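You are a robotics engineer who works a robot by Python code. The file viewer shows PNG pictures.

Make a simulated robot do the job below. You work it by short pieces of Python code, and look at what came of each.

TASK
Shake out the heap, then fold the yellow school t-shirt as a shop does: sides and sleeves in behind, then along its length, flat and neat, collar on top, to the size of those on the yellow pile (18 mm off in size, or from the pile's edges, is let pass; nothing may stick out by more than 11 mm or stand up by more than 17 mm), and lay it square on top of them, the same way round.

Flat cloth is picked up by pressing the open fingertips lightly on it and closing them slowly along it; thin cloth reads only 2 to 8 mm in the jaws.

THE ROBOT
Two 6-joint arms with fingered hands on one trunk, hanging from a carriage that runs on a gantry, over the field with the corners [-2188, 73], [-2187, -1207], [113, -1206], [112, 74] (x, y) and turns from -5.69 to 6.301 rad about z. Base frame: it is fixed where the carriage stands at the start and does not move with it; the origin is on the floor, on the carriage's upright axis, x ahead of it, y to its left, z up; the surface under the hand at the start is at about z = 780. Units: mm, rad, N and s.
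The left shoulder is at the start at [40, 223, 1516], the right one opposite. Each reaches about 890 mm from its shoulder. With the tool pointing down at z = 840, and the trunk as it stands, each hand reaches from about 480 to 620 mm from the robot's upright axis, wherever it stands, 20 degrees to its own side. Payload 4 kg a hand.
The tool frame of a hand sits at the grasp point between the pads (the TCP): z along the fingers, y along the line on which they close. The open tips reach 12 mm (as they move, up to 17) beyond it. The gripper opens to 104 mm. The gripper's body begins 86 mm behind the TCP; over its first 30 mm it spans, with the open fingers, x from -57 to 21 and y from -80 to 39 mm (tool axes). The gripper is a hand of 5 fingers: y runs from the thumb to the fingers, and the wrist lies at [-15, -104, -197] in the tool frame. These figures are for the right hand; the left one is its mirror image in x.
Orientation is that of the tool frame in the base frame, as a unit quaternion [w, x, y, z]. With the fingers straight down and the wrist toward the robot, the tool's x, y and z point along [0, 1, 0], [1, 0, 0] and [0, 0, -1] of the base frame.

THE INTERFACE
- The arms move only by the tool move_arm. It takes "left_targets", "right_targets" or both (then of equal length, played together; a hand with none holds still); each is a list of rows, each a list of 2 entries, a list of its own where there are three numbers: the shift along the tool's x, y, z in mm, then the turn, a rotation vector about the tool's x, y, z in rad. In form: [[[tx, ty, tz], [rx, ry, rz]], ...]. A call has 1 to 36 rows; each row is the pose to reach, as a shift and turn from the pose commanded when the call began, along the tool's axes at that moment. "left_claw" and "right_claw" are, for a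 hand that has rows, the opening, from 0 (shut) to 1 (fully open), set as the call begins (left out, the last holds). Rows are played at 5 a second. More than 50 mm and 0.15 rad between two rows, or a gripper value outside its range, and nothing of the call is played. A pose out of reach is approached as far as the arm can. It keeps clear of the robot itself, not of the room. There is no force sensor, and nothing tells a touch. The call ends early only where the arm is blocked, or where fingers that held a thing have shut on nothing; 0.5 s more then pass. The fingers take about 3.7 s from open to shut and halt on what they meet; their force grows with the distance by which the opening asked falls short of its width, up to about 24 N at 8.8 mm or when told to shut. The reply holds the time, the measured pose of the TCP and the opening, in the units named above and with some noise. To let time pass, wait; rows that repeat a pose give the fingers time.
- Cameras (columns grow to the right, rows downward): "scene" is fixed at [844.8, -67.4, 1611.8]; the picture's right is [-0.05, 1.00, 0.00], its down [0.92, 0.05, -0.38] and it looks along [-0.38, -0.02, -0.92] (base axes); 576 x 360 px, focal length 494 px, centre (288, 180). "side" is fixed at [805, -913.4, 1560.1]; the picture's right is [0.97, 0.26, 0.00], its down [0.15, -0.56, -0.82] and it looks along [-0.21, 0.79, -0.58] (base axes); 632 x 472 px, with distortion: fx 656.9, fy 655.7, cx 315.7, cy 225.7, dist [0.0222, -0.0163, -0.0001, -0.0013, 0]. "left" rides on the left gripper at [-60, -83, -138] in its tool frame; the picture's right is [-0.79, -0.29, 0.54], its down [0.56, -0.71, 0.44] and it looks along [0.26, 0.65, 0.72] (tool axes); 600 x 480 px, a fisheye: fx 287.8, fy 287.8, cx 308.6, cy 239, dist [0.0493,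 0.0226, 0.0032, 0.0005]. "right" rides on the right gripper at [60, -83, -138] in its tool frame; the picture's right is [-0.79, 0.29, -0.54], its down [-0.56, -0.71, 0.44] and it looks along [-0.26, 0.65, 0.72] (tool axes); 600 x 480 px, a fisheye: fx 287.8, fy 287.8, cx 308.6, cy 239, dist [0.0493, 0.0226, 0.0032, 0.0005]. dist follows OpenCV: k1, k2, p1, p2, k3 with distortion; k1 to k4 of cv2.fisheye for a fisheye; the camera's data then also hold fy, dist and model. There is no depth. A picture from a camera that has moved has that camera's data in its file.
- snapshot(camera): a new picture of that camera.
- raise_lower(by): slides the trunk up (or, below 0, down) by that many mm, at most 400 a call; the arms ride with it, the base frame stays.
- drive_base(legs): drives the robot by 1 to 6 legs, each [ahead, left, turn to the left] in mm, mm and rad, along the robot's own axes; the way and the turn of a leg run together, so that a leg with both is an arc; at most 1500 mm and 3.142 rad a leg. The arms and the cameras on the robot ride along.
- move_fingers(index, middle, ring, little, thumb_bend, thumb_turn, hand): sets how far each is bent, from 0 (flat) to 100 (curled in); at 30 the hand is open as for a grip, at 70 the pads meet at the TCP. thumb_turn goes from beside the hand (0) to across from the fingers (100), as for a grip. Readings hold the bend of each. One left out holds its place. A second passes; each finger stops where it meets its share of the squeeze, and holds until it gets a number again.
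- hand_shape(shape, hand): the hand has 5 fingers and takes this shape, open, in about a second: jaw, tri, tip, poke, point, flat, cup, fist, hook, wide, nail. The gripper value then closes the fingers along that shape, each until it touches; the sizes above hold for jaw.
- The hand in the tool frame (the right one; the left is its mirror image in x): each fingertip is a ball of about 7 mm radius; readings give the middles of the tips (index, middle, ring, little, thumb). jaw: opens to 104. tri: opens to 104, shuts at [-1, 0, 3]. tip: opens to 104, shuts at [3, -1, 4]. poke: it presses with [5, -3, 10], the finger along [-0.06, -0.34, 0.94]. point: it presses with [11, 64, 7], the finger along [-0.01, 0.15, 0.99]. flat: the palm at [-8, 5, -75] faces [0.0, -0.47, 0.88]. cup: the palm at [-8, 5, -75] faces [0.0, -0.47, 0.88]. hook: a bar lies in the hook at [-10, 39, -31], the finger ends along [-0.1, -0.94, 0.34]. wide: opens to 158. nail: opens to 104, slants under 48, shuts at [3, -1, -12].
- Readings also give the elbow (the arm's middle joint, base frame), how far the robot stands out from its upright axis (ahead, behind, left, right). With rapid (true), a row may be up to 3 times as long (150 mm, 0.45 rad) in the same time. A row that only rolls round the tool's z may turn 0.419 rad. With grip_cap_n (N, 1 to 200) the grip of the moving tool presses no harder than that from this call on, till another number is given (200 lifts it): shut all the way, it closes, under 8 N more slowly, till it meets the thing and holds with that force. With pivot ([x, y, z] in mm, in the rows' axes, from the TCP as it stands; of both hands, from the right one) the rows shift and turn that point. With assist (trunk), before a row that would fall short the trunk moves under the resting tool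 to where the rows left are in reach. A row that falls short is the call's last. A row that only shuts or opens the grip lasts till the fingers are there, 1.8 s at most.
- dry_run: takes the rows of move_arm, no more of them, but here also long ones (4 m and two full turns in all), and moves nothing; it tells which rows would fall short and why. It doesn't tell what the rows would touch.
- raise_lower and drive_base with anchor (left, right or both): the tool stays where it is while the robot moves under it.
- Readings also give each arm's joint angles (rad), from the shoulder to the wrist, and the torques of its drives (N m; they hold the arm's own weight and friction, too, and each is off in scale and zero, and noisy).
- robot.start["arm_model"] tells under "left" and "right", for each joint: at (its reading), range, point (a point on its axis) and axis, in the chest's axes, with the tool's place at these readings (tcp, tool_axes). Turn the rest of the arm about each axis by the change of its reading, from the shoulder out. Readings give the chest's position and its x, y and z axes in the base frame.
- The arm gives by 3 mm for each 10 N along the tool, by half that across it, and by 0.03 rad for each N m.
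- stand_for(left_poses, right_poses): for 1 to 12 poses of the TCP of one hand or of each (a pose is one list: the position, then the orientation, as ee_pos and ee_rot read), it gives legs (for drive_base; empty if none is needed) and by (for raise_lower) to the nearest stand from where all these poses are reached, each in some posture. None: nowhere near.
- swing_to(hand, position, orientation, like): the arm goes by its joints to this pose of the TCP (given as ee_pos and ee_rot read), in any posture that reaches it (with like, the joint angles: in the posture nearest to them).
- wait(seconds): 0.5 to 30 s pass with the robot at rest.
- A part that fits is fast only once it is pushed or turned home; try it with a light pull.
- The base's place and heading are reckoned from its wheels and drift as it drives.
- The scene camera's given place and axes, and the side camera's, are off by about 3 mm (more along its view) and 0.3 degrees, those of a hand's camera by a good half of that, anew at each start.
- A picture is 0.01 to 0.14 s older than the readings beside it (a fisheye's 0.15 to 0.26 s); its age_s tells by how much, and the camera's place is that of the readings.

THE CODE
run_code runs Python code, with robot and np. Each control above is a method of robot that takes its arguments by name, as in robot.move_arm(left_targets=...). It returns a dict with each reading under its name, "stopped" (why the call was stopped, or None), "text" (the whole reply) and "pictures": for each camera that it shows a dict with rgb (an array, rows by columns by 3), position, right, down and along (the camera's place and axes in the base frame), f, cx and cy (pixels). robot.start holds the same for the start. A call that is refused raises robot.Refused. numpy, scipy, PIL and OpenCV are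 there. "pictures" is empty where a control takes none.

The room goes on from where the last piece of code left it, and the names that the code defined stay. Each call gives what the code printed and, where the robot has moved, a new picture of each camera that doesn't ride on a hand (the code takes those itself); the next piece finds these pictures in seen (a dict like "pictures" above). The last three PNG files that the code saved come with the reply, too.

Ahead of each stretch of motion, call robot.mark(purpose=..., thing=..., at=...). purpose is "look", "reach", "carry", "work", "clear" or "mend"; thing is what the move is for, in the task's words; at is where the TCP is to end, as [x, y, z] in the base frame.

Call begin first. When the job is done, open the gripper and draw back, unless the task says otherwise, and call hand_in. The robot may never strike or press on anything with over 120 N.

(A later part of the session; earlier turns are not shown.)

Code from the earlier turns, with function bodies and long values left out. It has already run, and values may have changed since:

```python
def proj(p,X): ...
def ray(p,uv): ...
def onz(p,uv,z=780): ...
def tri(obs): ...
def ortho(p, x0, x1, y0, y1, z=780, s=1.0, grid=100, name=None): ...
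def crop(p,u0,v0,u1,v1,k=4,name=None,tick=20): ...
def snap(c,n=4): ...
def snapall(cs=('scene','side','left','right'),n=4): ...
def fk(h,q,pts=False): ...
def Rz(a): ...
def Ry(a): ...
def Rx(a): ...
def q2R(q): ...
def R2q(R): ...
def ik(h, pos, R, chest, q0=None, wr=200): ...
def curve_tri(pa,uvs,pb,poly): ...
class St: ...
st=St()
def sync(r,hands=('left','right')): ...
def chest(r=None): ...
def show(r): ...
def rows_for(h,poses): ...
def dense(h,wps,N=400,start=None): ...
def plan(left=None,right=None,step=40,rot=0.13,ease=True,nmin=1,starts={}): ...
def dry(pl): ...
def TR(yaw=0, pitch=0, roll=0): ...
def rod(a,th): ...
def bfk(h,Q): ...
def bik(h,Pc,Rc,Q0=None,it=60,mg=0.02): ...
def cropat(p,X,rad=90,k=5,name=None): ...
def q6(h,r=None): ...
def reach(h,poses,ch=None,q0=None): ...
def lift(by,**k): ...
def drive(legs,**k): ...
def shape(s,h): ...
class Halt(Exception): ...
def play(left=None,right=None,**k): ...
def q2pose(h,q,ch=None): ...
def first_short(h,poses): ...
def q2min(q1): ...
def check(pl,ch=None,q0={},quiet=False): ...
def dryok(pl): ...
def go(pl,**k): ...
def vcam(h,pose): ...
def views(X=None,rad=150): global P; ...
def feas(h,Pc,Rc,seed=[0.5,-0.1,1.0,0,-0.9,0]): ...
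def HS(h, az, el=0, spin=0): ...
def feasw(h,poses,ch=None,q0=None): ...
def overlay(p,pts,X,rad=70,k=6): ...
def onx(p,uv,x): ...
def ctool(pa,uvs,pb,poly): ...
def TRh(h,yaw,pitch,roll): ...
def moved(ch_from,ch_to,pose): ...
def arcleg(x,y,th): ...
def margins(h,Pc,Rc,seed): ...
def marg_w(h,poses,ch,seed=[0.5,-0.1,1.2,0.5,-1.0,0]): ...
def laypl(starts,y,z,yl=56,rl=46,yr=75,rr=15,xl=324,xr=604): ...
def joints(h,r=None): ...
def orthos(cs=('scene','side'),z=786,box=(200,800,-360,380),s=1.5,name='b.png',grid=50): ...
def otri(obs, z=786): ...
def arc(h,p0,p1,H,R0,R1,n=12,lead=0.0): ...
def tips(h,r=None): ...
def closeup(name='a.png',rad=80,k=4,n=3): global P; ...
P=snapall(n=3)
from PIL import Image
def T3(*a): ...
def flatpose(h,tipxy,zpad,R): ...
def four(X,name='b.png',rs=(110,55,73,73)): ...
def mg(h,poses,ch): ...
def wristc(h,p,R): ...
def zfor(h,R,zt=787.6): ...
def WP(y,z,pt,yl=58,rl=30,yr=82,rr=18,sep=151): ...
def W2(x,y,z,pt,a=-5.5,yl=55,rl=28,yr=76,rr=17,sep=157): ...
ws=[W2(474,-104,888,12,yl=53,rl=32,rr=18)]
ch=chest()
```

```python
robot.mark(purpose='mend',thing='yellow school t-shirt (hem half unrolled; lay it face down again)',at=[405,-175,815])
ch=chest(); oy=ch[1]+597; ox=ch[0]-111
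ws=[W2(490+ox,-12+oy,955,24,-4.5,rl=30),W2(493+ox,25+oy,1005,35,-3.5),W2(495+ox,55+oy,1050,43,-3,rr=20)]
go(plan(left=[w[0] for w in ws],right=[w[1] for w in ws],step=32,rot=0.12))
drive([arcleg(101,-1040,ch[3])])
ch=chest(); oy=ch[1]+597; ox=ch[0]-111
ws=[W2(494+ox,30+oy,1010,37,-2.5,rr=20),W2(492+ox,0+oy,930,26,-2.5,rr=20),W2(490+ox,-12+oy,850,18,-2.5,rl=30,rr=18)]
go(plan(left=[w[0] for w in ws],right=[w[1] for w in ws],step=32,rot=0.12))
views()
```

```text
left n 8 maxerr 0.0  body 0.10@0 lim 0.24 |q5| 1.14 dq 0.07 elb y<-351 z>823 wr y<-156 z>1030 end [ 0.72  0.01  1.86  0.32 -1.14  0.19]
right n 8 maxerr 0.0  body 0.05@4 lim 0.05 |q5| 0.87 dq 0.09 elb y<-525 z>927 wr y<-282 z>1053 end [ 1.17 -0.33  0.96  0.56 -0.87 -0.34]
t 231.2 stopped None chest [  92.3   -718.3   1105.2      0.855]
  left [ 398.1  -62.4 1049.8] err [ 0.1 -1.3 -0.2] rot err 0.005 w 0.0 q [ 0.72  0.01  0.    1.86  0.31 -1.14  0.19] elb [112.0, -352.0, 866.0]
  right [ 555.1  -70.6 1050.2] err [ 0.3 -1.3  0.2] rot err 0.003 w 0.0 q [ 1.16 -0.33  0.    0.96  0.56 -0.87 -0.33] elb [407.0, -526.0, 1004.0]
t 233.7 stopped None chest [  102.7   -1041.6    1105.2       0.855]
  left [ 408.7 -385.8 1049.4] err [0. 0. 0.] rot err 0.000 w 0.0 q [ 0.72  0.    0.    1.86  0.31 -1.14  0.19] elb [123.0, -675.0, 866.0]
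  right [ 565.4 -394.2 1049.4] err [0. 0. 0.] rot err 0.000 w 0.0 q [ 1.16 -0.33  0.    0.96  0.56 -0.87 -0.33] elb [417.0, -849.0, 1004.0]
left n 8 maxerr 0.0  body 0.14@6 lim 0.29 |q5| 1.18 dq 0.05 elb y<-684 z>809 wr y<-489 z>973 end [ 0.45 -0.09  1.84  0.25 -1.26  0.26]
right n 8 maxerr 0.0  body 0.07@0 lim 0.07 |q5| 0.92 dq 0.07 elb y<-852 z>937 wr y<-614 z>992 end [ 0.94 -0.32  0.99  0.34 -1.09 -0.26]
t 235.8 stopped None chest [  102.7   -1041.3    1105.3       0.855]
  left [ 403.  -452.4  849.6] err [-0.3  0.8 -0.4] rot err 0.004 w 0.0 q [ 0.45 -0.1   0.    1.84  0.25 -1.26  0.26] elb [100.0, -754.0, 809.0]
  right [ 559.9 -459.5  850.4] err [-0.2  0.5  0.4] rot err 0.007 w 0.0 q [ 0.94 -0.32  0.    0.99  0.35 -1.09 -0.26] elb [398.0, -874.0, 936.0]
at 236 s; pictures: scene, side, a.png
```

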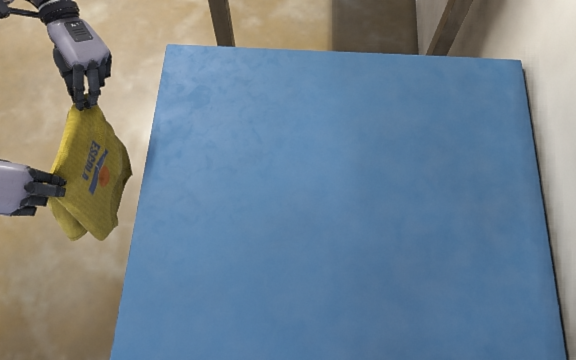

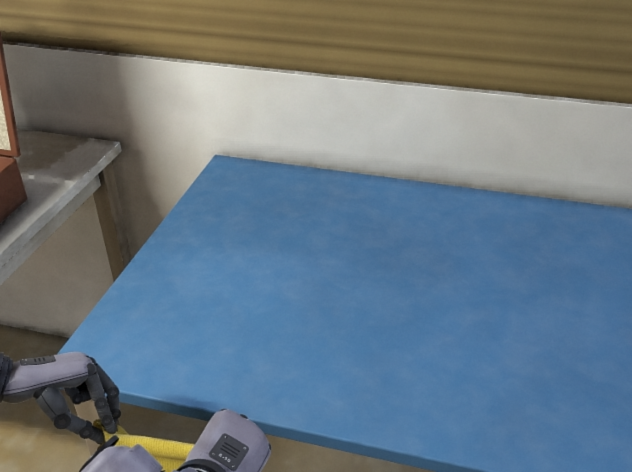

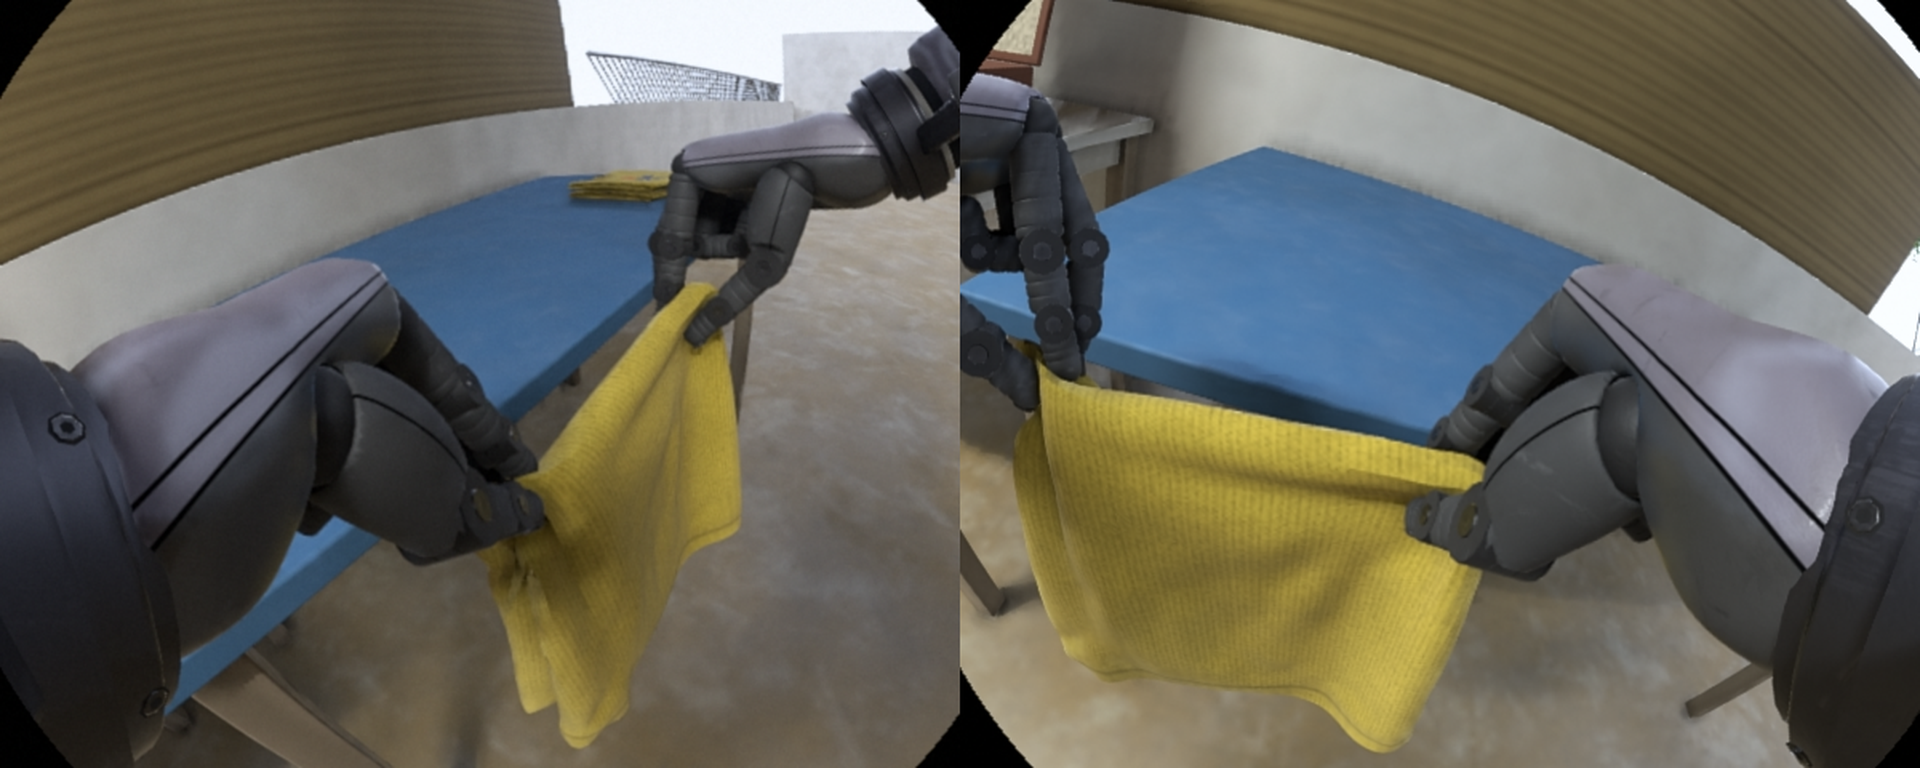

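```python
P32=P
ch=chest(); drive([arcleg(110,ch[1]+275,ch[3])])
views(); orthos(('scene','side','left','right'),800,(340,660,-420,-120),1.5)
```

```text
t 239.2 stopped None chest [ 109.    -765.3   1105.3      0.854]
  left [ 410.5 -176.9  850.3] err [0. 0. 0.] rot err 0.000 w 0.0 q [ 0.45 -0.1   0.    1.84  0.25 -1.26  0.26] elb [107.0, -479.0, 809.0]
  right [ 567.1 -184.2  850.7] err [0. 0. 0.] rot err 0.000 w 0.0 q [ 0.93 -0.32  0.    1.    0.35 -1.09 -0.26] elb [405.0, -599.0, 936.0]
at 239 s; pictures: scene, side, a.png, b.png
```

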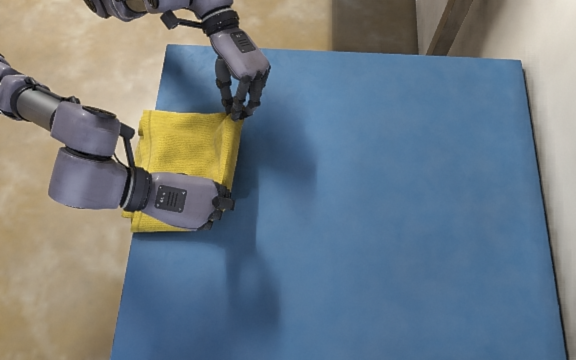

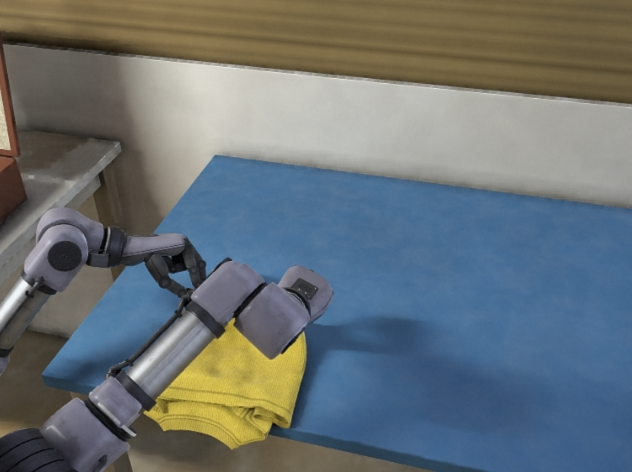

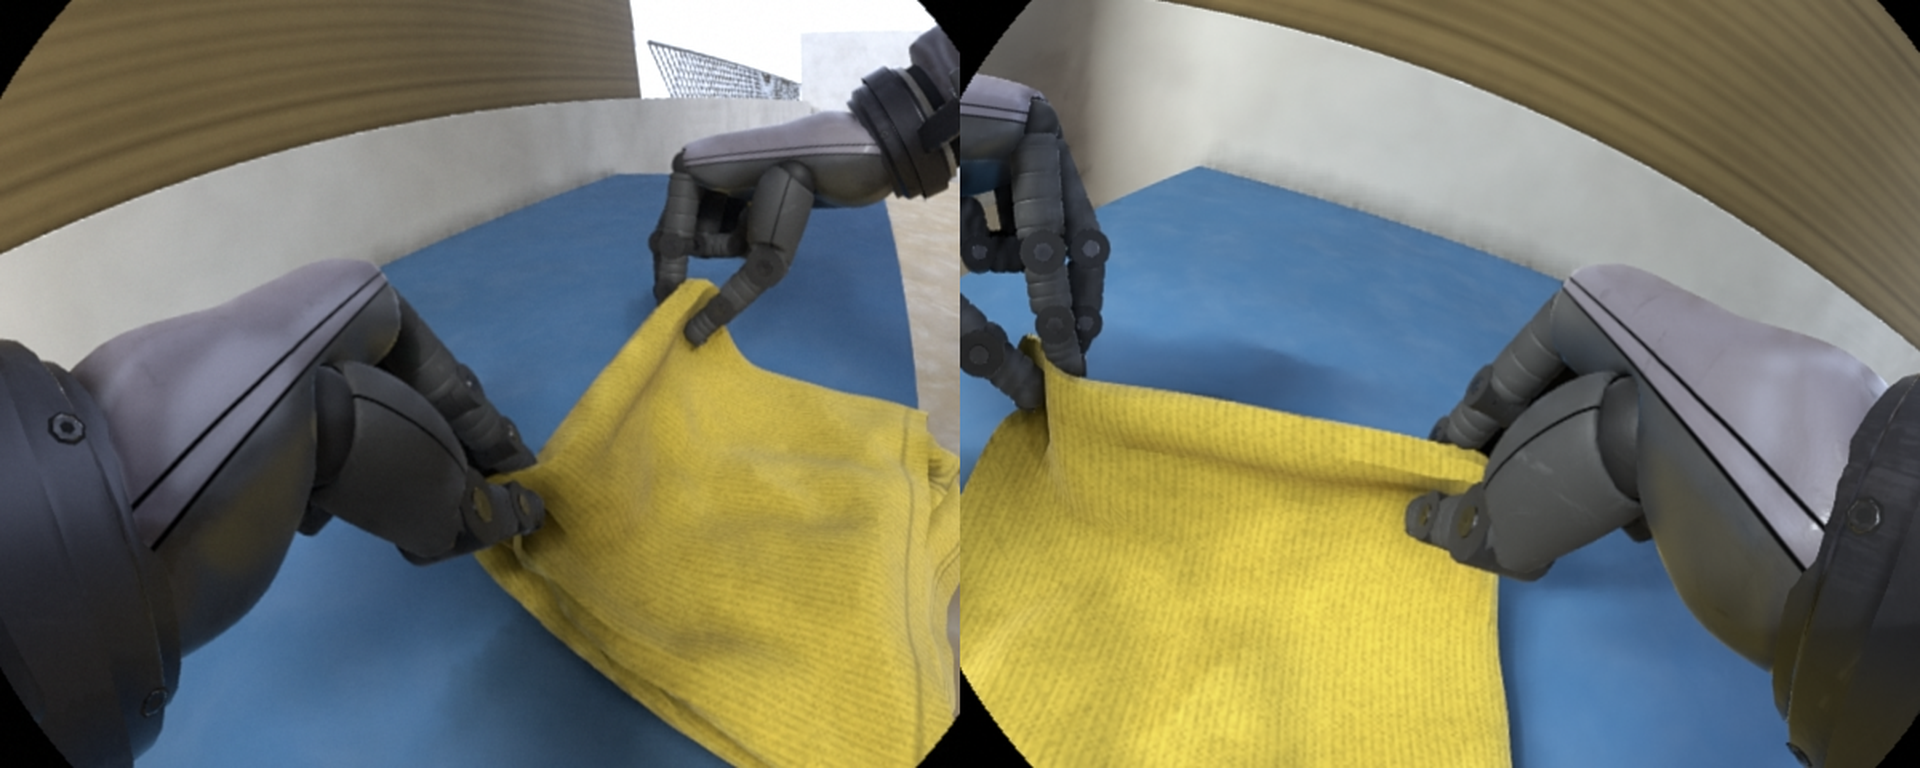

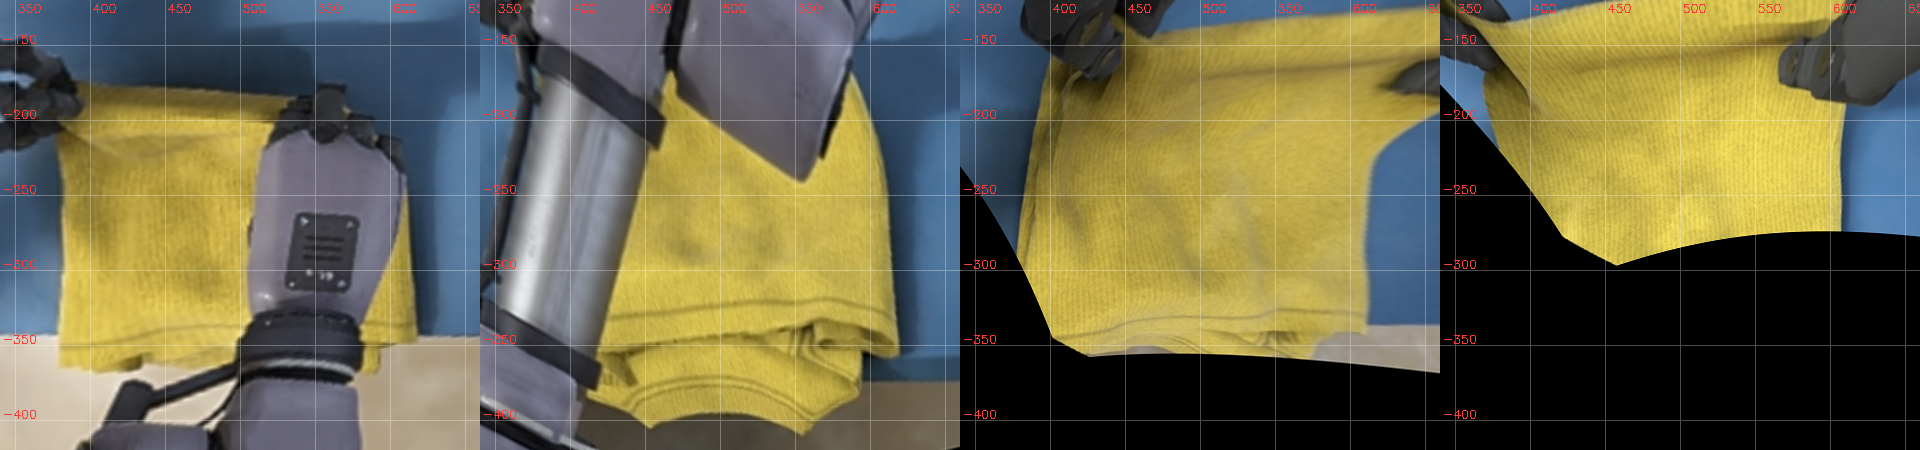

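```python
ws=[W2(489,-168,806,6,-2.5,rl=28,rr=16)]
go(plan(left=[w[0] for w in ws],right=[w[1] for w in ws],step=14,rot=0.08))
robot.mark(purpose='clear',thing='yellow school t-shirt',at=[400,-180,870])
w=ws[0]
go({'left':[w[0]]*4,'right':[w[1]]*4},lc=0.3,rc=0.3)
ws=[W2(489,-166,835,8,-2.5,rl=28,rr=16),W2(489,-185,880,8,-2.5,rl=28,rr=16,sep=185)]
go(plan(left=[w[0] for w in ws],right=[w[1] for w in ws],step=22,rot=0.1))
views(); orthos(('scene','side','left','right'),800,(340,660,-420,-120),1.5)
```

```text
left n 5 maxerr 0.0  body 0.15@0 lim 0.31 |q5| 1.28 dq 0.05 elb y<-454 z>811 wr y<-203 z>961 end [ 0.53 -0.07  1.66  0.25 -1.36  0.31]
right n 5 maxerr 0.0  body 0.07@1 lim 0.07 |q5| 0.91 dq 0.19 elb y<-570 z>942 wr y<-308 z>980 end [ 1.24 -0.32  0.35  0.33 -0.91 -0.23]
t 240.8 stopped None chest [ 108.9   -765.4   1105.3      0.854]
  left [ 410.4 -164.7  806.9] err [-0.2 -0.1  0.9] rot err 0.003 w 0.0 q [ 0.52 -0.06  0.    1.66  0.25 -1.36  0.32] elb [114.0, -454.0, 823.0]
  right [ 567.2 -171.6  805.4] err [-0.2 -0.2 -0.6] rot err 0.005 w 0.0 q [ 1.24 -0.32  0.    0.35  0.34 -0.91 -0.24] elb [431.0, -571.0, 1027.0]
left n 4 maxerr 0.0  body 0.20@1 lim 0.34 |q5| 1.36 dq 0.00 elb y<-454 z>824 wr y<-203 z>961 end [ 0.53 -0.07  1.66  0.25 -1.36  0.31]
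right n 4 maxerr 0.0  body 0.08@0 lim 0.08 |q5| 0.91 dq 0.01 elb y<-570 z>1028 wr y<-308 z>980 end [ 1.24 -0.32  0.34  0.33 -0.91 -0.23]
t 242.8 stopped None chest [ 109.    -765.5   1105.2      0.854]
  left [ 410.5 -165.2  806. ] err [-0.1 -0.6  0. ] rot err 0.001 w 21.7 q [ 0.52 -0.06  0.    1.66  0.25 -1.36  0.31] elb [114.0, -454.0, 823.0]
  right [ 567.6 -171.8  805.6] err [ 0.2 -0.4 -0.4] rot err 0.005 w 32.7 q [ 1.24 -0.32  0.    0.35  0.34 -0.91 -0.24] elb [431.0, -571.0, 1027.0]
left n 5 maxerr 0.0  body 0.20@4 lim 0.32 |q5| 1.37 dq 0.06 elb y<-447 z>825 wr y<-203 z>969 end [ 0.57 -0.08  1.84  0.23 -1.55  0.35]
right n 5 maxerr 0.0  body 0.07@1 lim 0.07 |q5| 0.96 dq 0.13 elb y<-572 z>992 wr y<-308 z>988 end [ 1.13 -0.31  0.79  0.28 -1.21 -0.16]
t 244.4 stopped None chest [ 108.9   -765.6   1105.2      0.854]
  left [ 396.4 -181.6  879.4] err [-0.2 -0.6 -0.6] rot err 0.005 w 31.9 q [ 0.57 -0.09  0.    1.85  0.22 -1.55  0.35] elb [128.0, -449.0, 833.0]
  right [ 581.4 -189.7  879.6] err [-0.  -0.7 -0.4] rot err 0.002 w 33.1 q [ 1.13 -0.31  0.    0.79  0.28 -1.21 -0.16] elb [427.0, -580.0, 992.0]
at 244 s; pictures: scene, side, a.png, b.png
```

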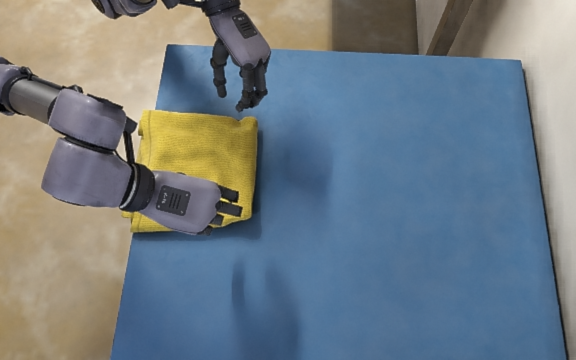

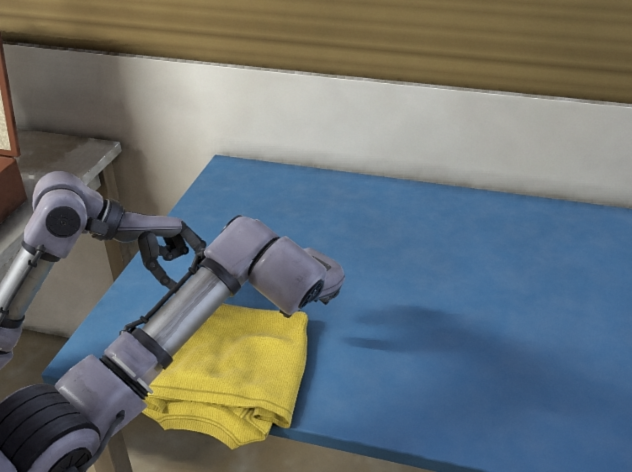

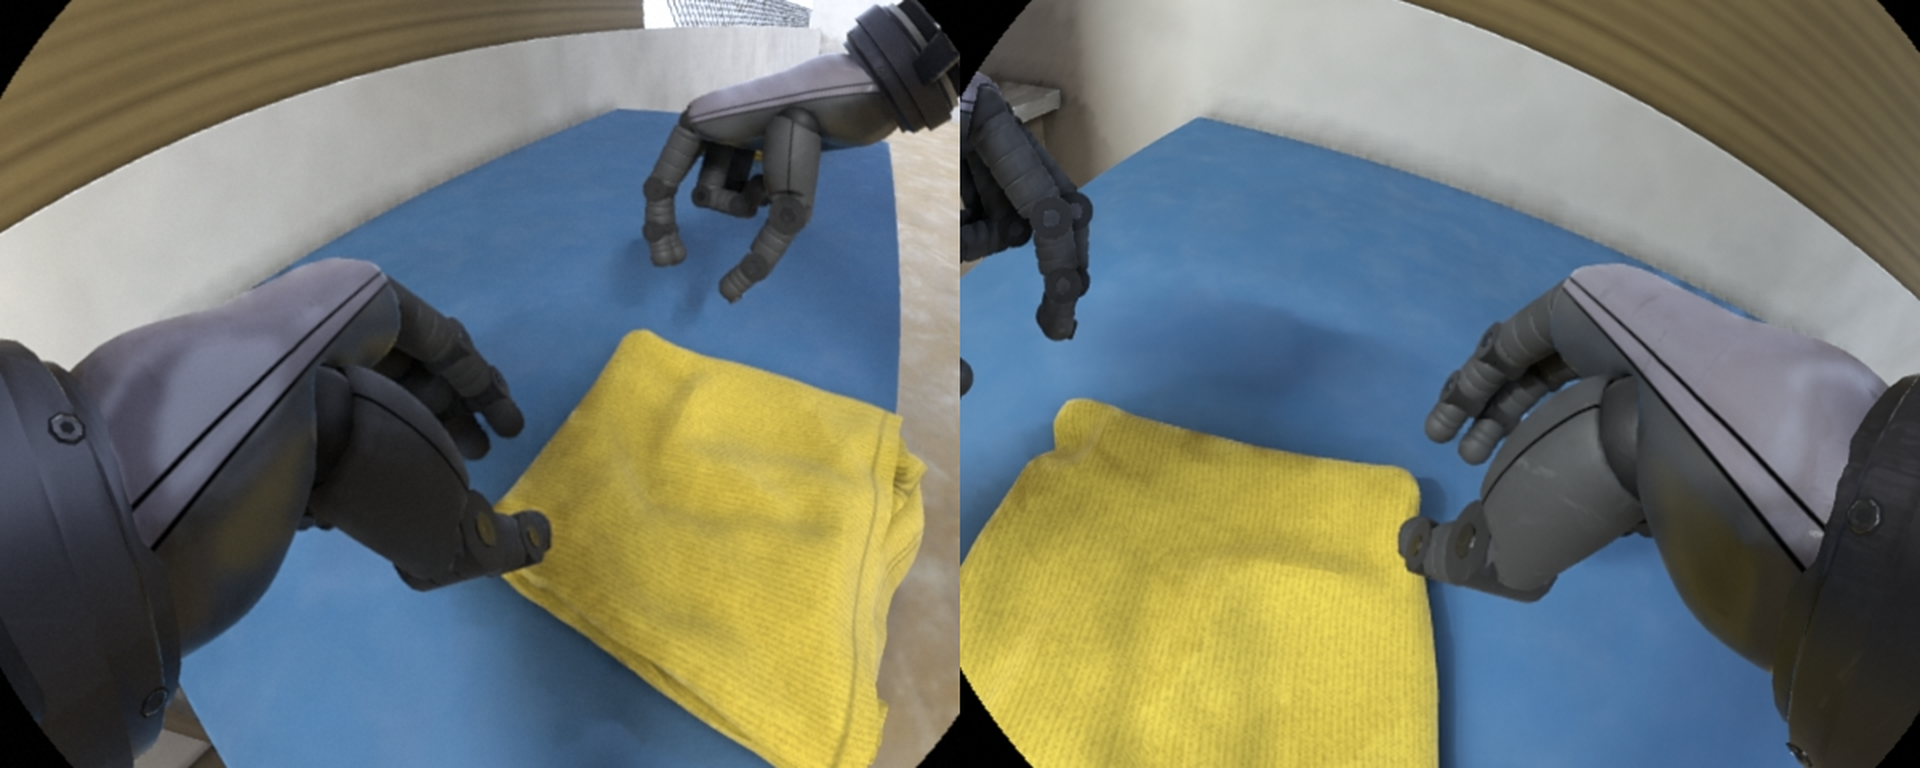

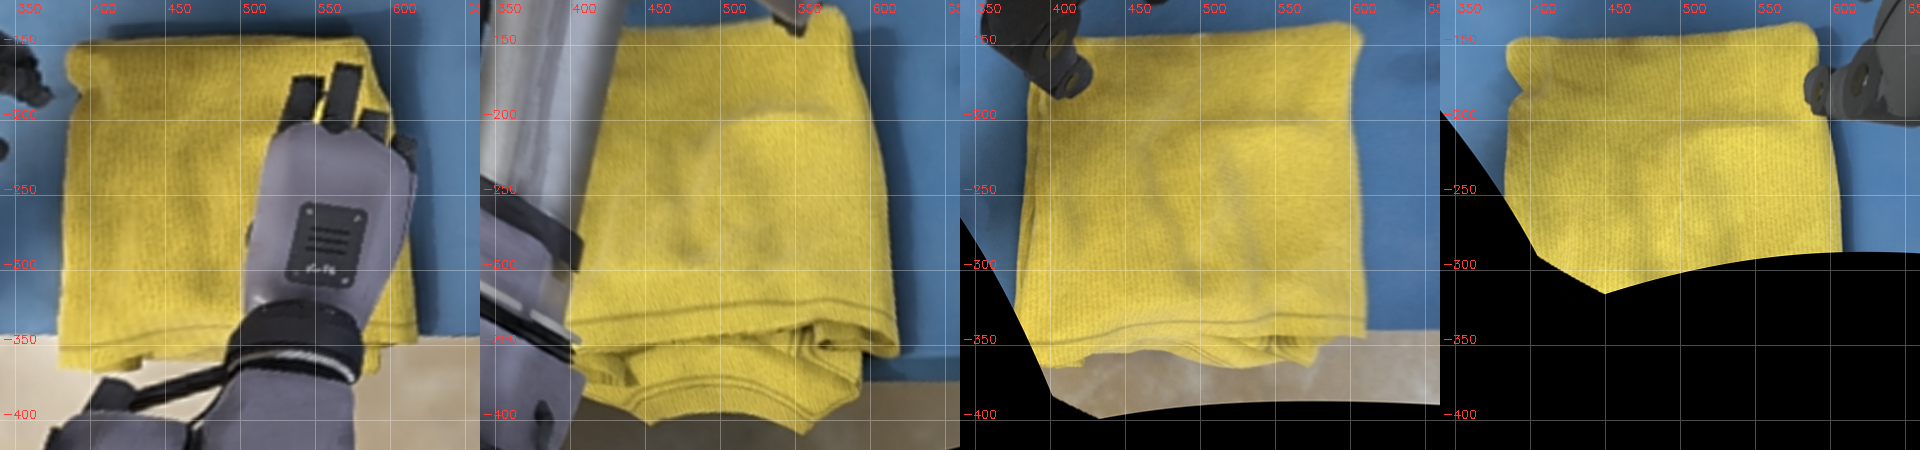

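```python
P=views()
orthos(z=790,box=(300,700,-450,150),s=2.2,name='b.png',grid=50)
Image.fromarray(np.hstack([np.array(Image.fromarray(P['scene']['rgb']).resize((960,600),Image.LANCZOS)),np.array(Image.fromarray(P['side']['rgb']).resize((803,600),Image.LANCZOS))])).save('c.png')
print(st.r['text'][:1500])
```

```text
time_s: 244.4
left_ee_pos: [396.4, -181.6, 879.4]
left_ee_rot: [0.249, 0.308, 0.918, -0.006]
left_grip_width: 31.9
left_shape: tri
left_bend: [58.0, 58.0, 95.0, 96.0, 58.0, 100.0]
left_fingertips: [[-8.5, 22.7, 3.2], [9.8, 22.6, 4.8], [25.8, -8.1, -55.3], [41.7, -9.9, -62.0], [-0.1, -24.2, 2.8]]
left_joint angles: [0.571, -0.086, 0.0, 1.847, 0.22, -1.55, 0.351]
left_joint torques: [19.54, 0.04, 0.83, 6.6, -0.47, 1.16, -0.1]
left_elbow: [128.0, -449.0, 833.0]
right_ee_pos: [581.4, -189.7, 879.6]
right_ee_rot: [-0.13, 0.11, 0.982, 0.085]
right_grip_width: 33.1
right_shape: tri
right_bend: [58.0, 58.0, 95.0, 96.0, 56.0, 100.0]
right_fingertips: [[8.3, 22.6, 3.8], [-9.6, 23.0, 4.0], [-26.0, -6.7, -55.9], [-42.6, -8.5, -61.9], [0.1, -23.8, 3.6]]
right_joint angles: [1.127, -0.311, 0.0, 0.787, 0.279, -1.213, -0.164]
right_joint torques: [24.07, -3.71, 0.09, 8.17, -0.56, 0.81, -0.16]
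right_elbow: [427.0, -580.0, 992.0]
left joints allow a turn about the tool's z of: [2.094, -1.222]
right joints allow a turn about the tool's z of: [0.524, -0.349]
trunk travel left (down, up): [-278.0, 522.0]
robot x, y, heading: [109.3, -761.7, 0.854]
stands out: [810.0, 90.0, 300.0, 290.0]
chest position: [108.9, -765.6, 1105.2]
chest axes: [[0.6573, 0.7537, -0.0001], [-0.7537, 0.6573, 0.0], [0.0, 0.0, 1.0]]
at 244 s; pictures: a.png, b.png, c.png
```

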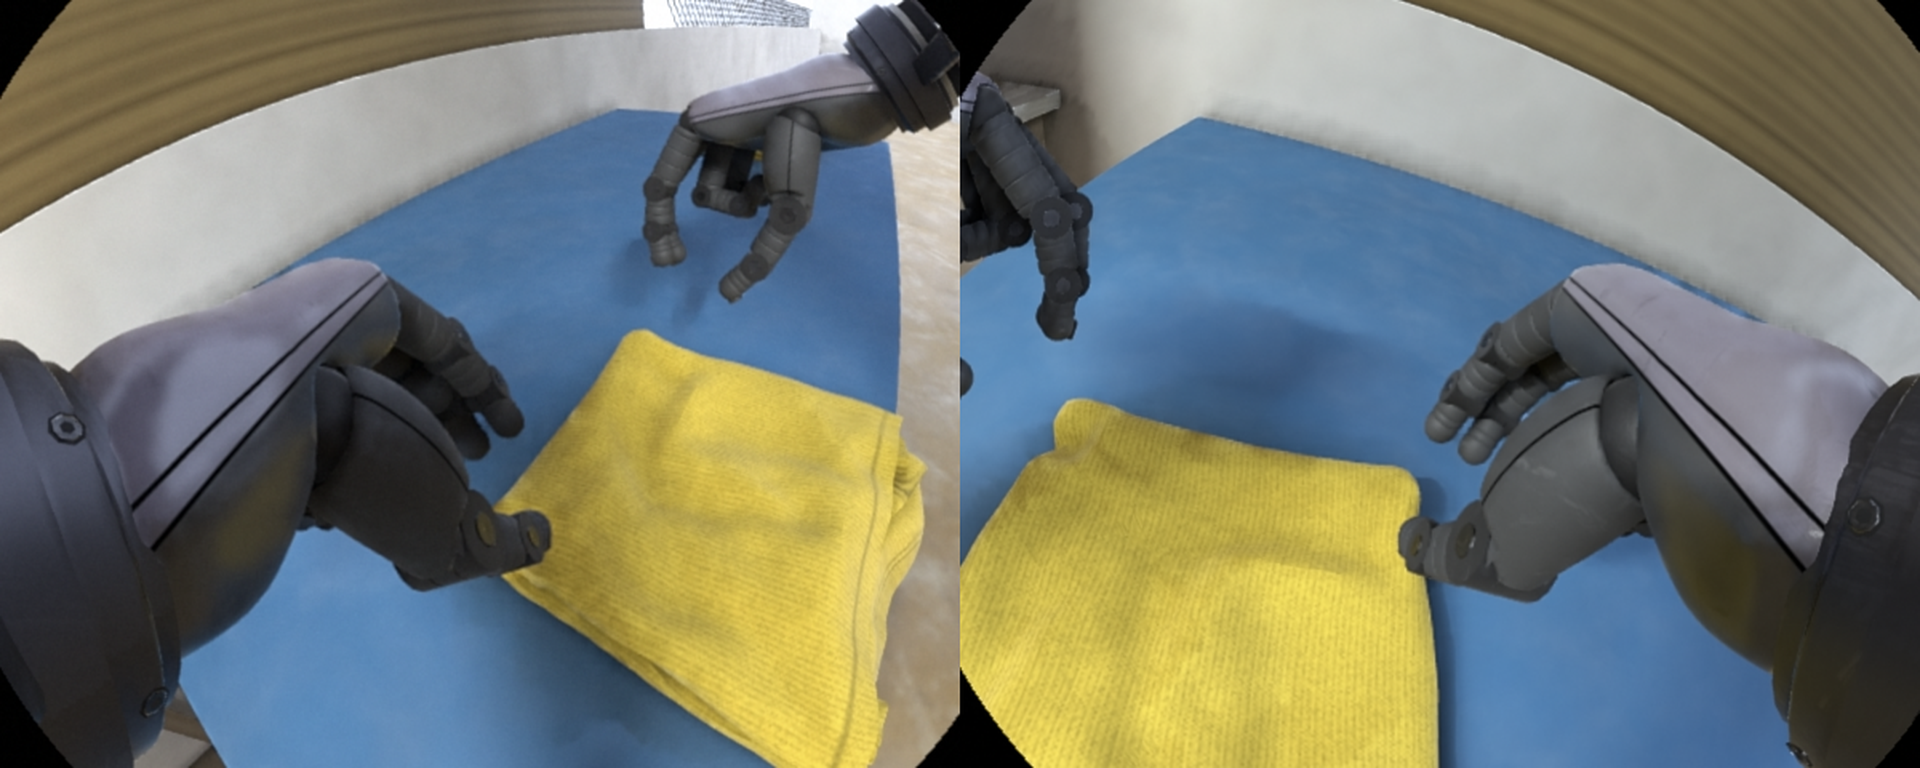

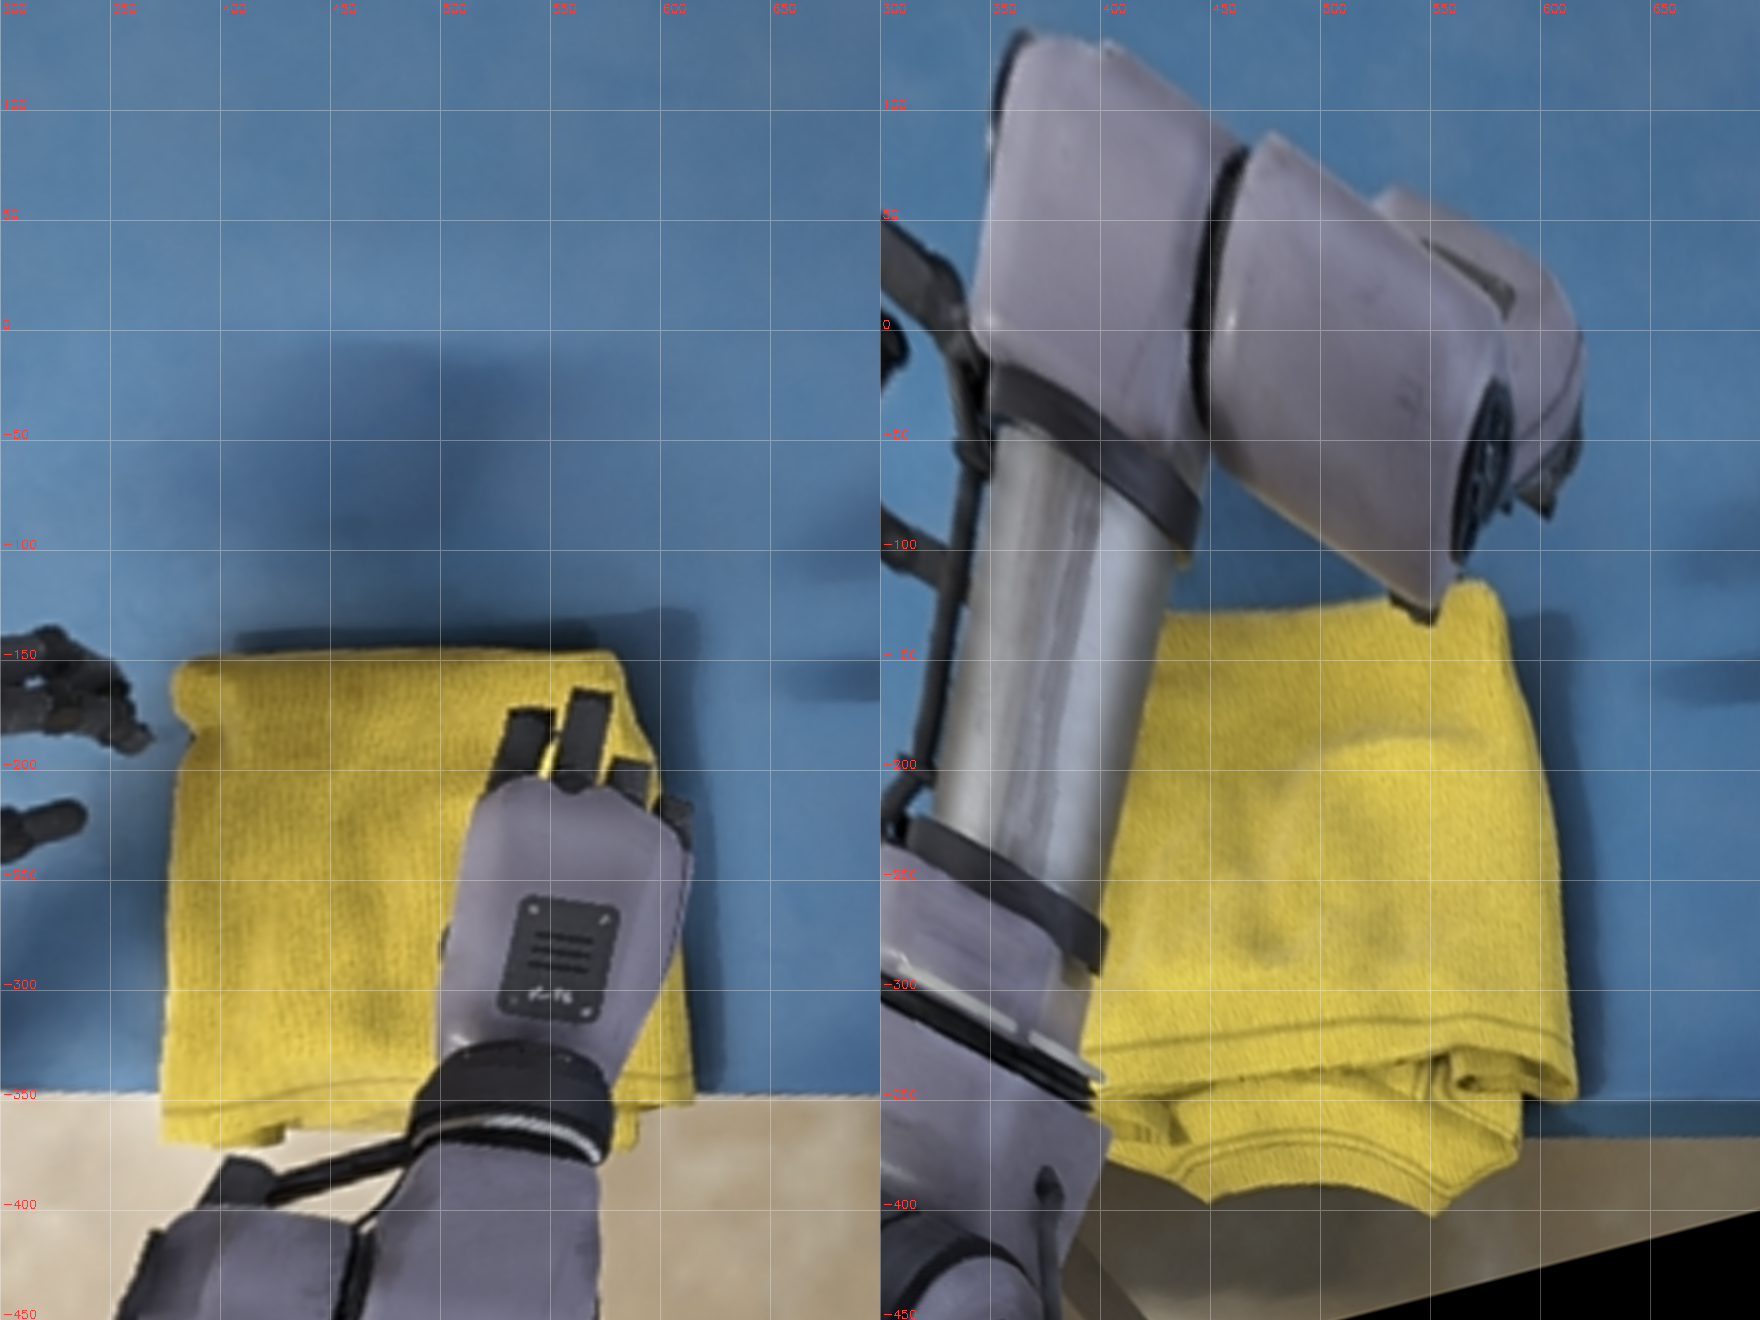

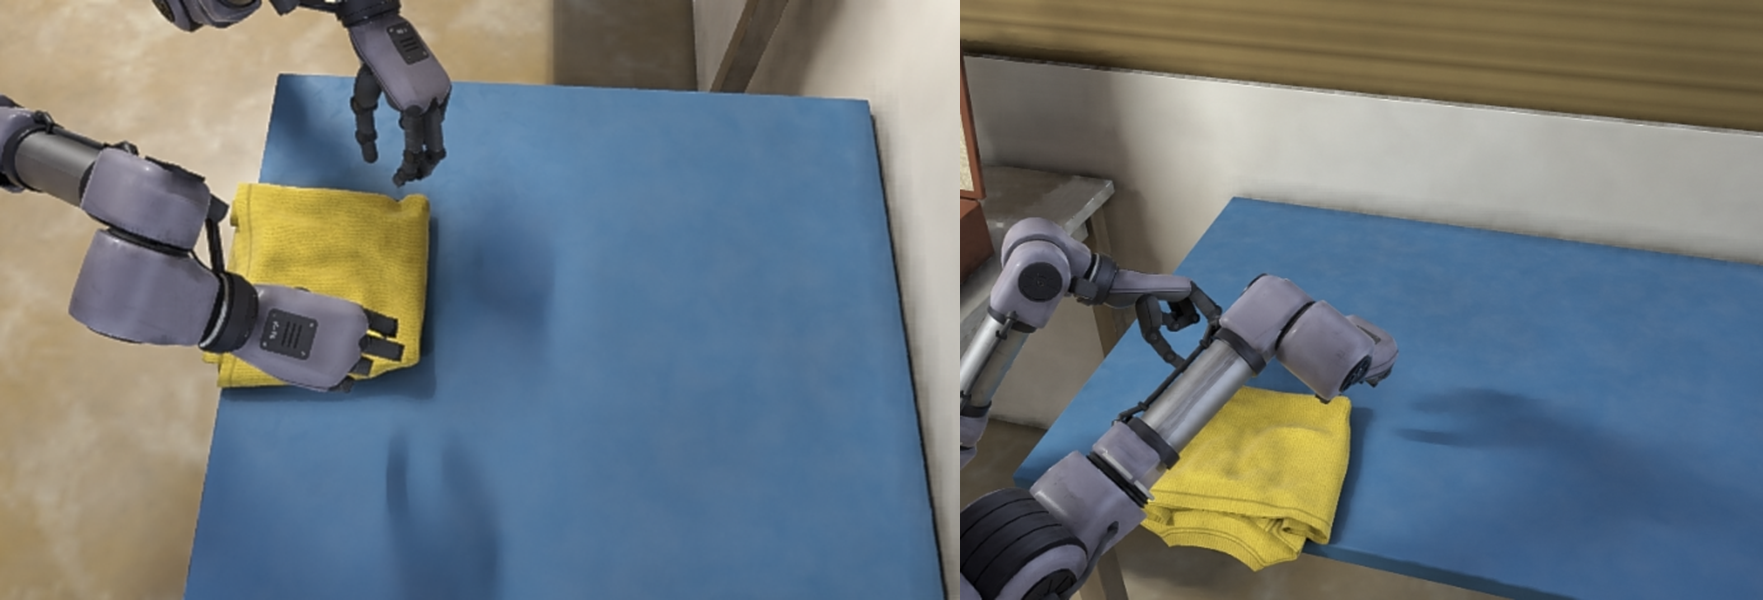

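```python
P=snapall(n=8)
a=cropat(P['side'],[510,-350,800],90,10)
Image.fromarray(a[300:1500]).save('a.png')
b=cropat(P['left'],[450,-330,800],150,5)
Image.fromarray(b).save('b.png')
c=cropat(P['scene'],[490,-330,800],75,10)
Image.fromarray(c).save('c.png')
```

```text
at 244 s; pictures: a.png, b.png, c.png
```

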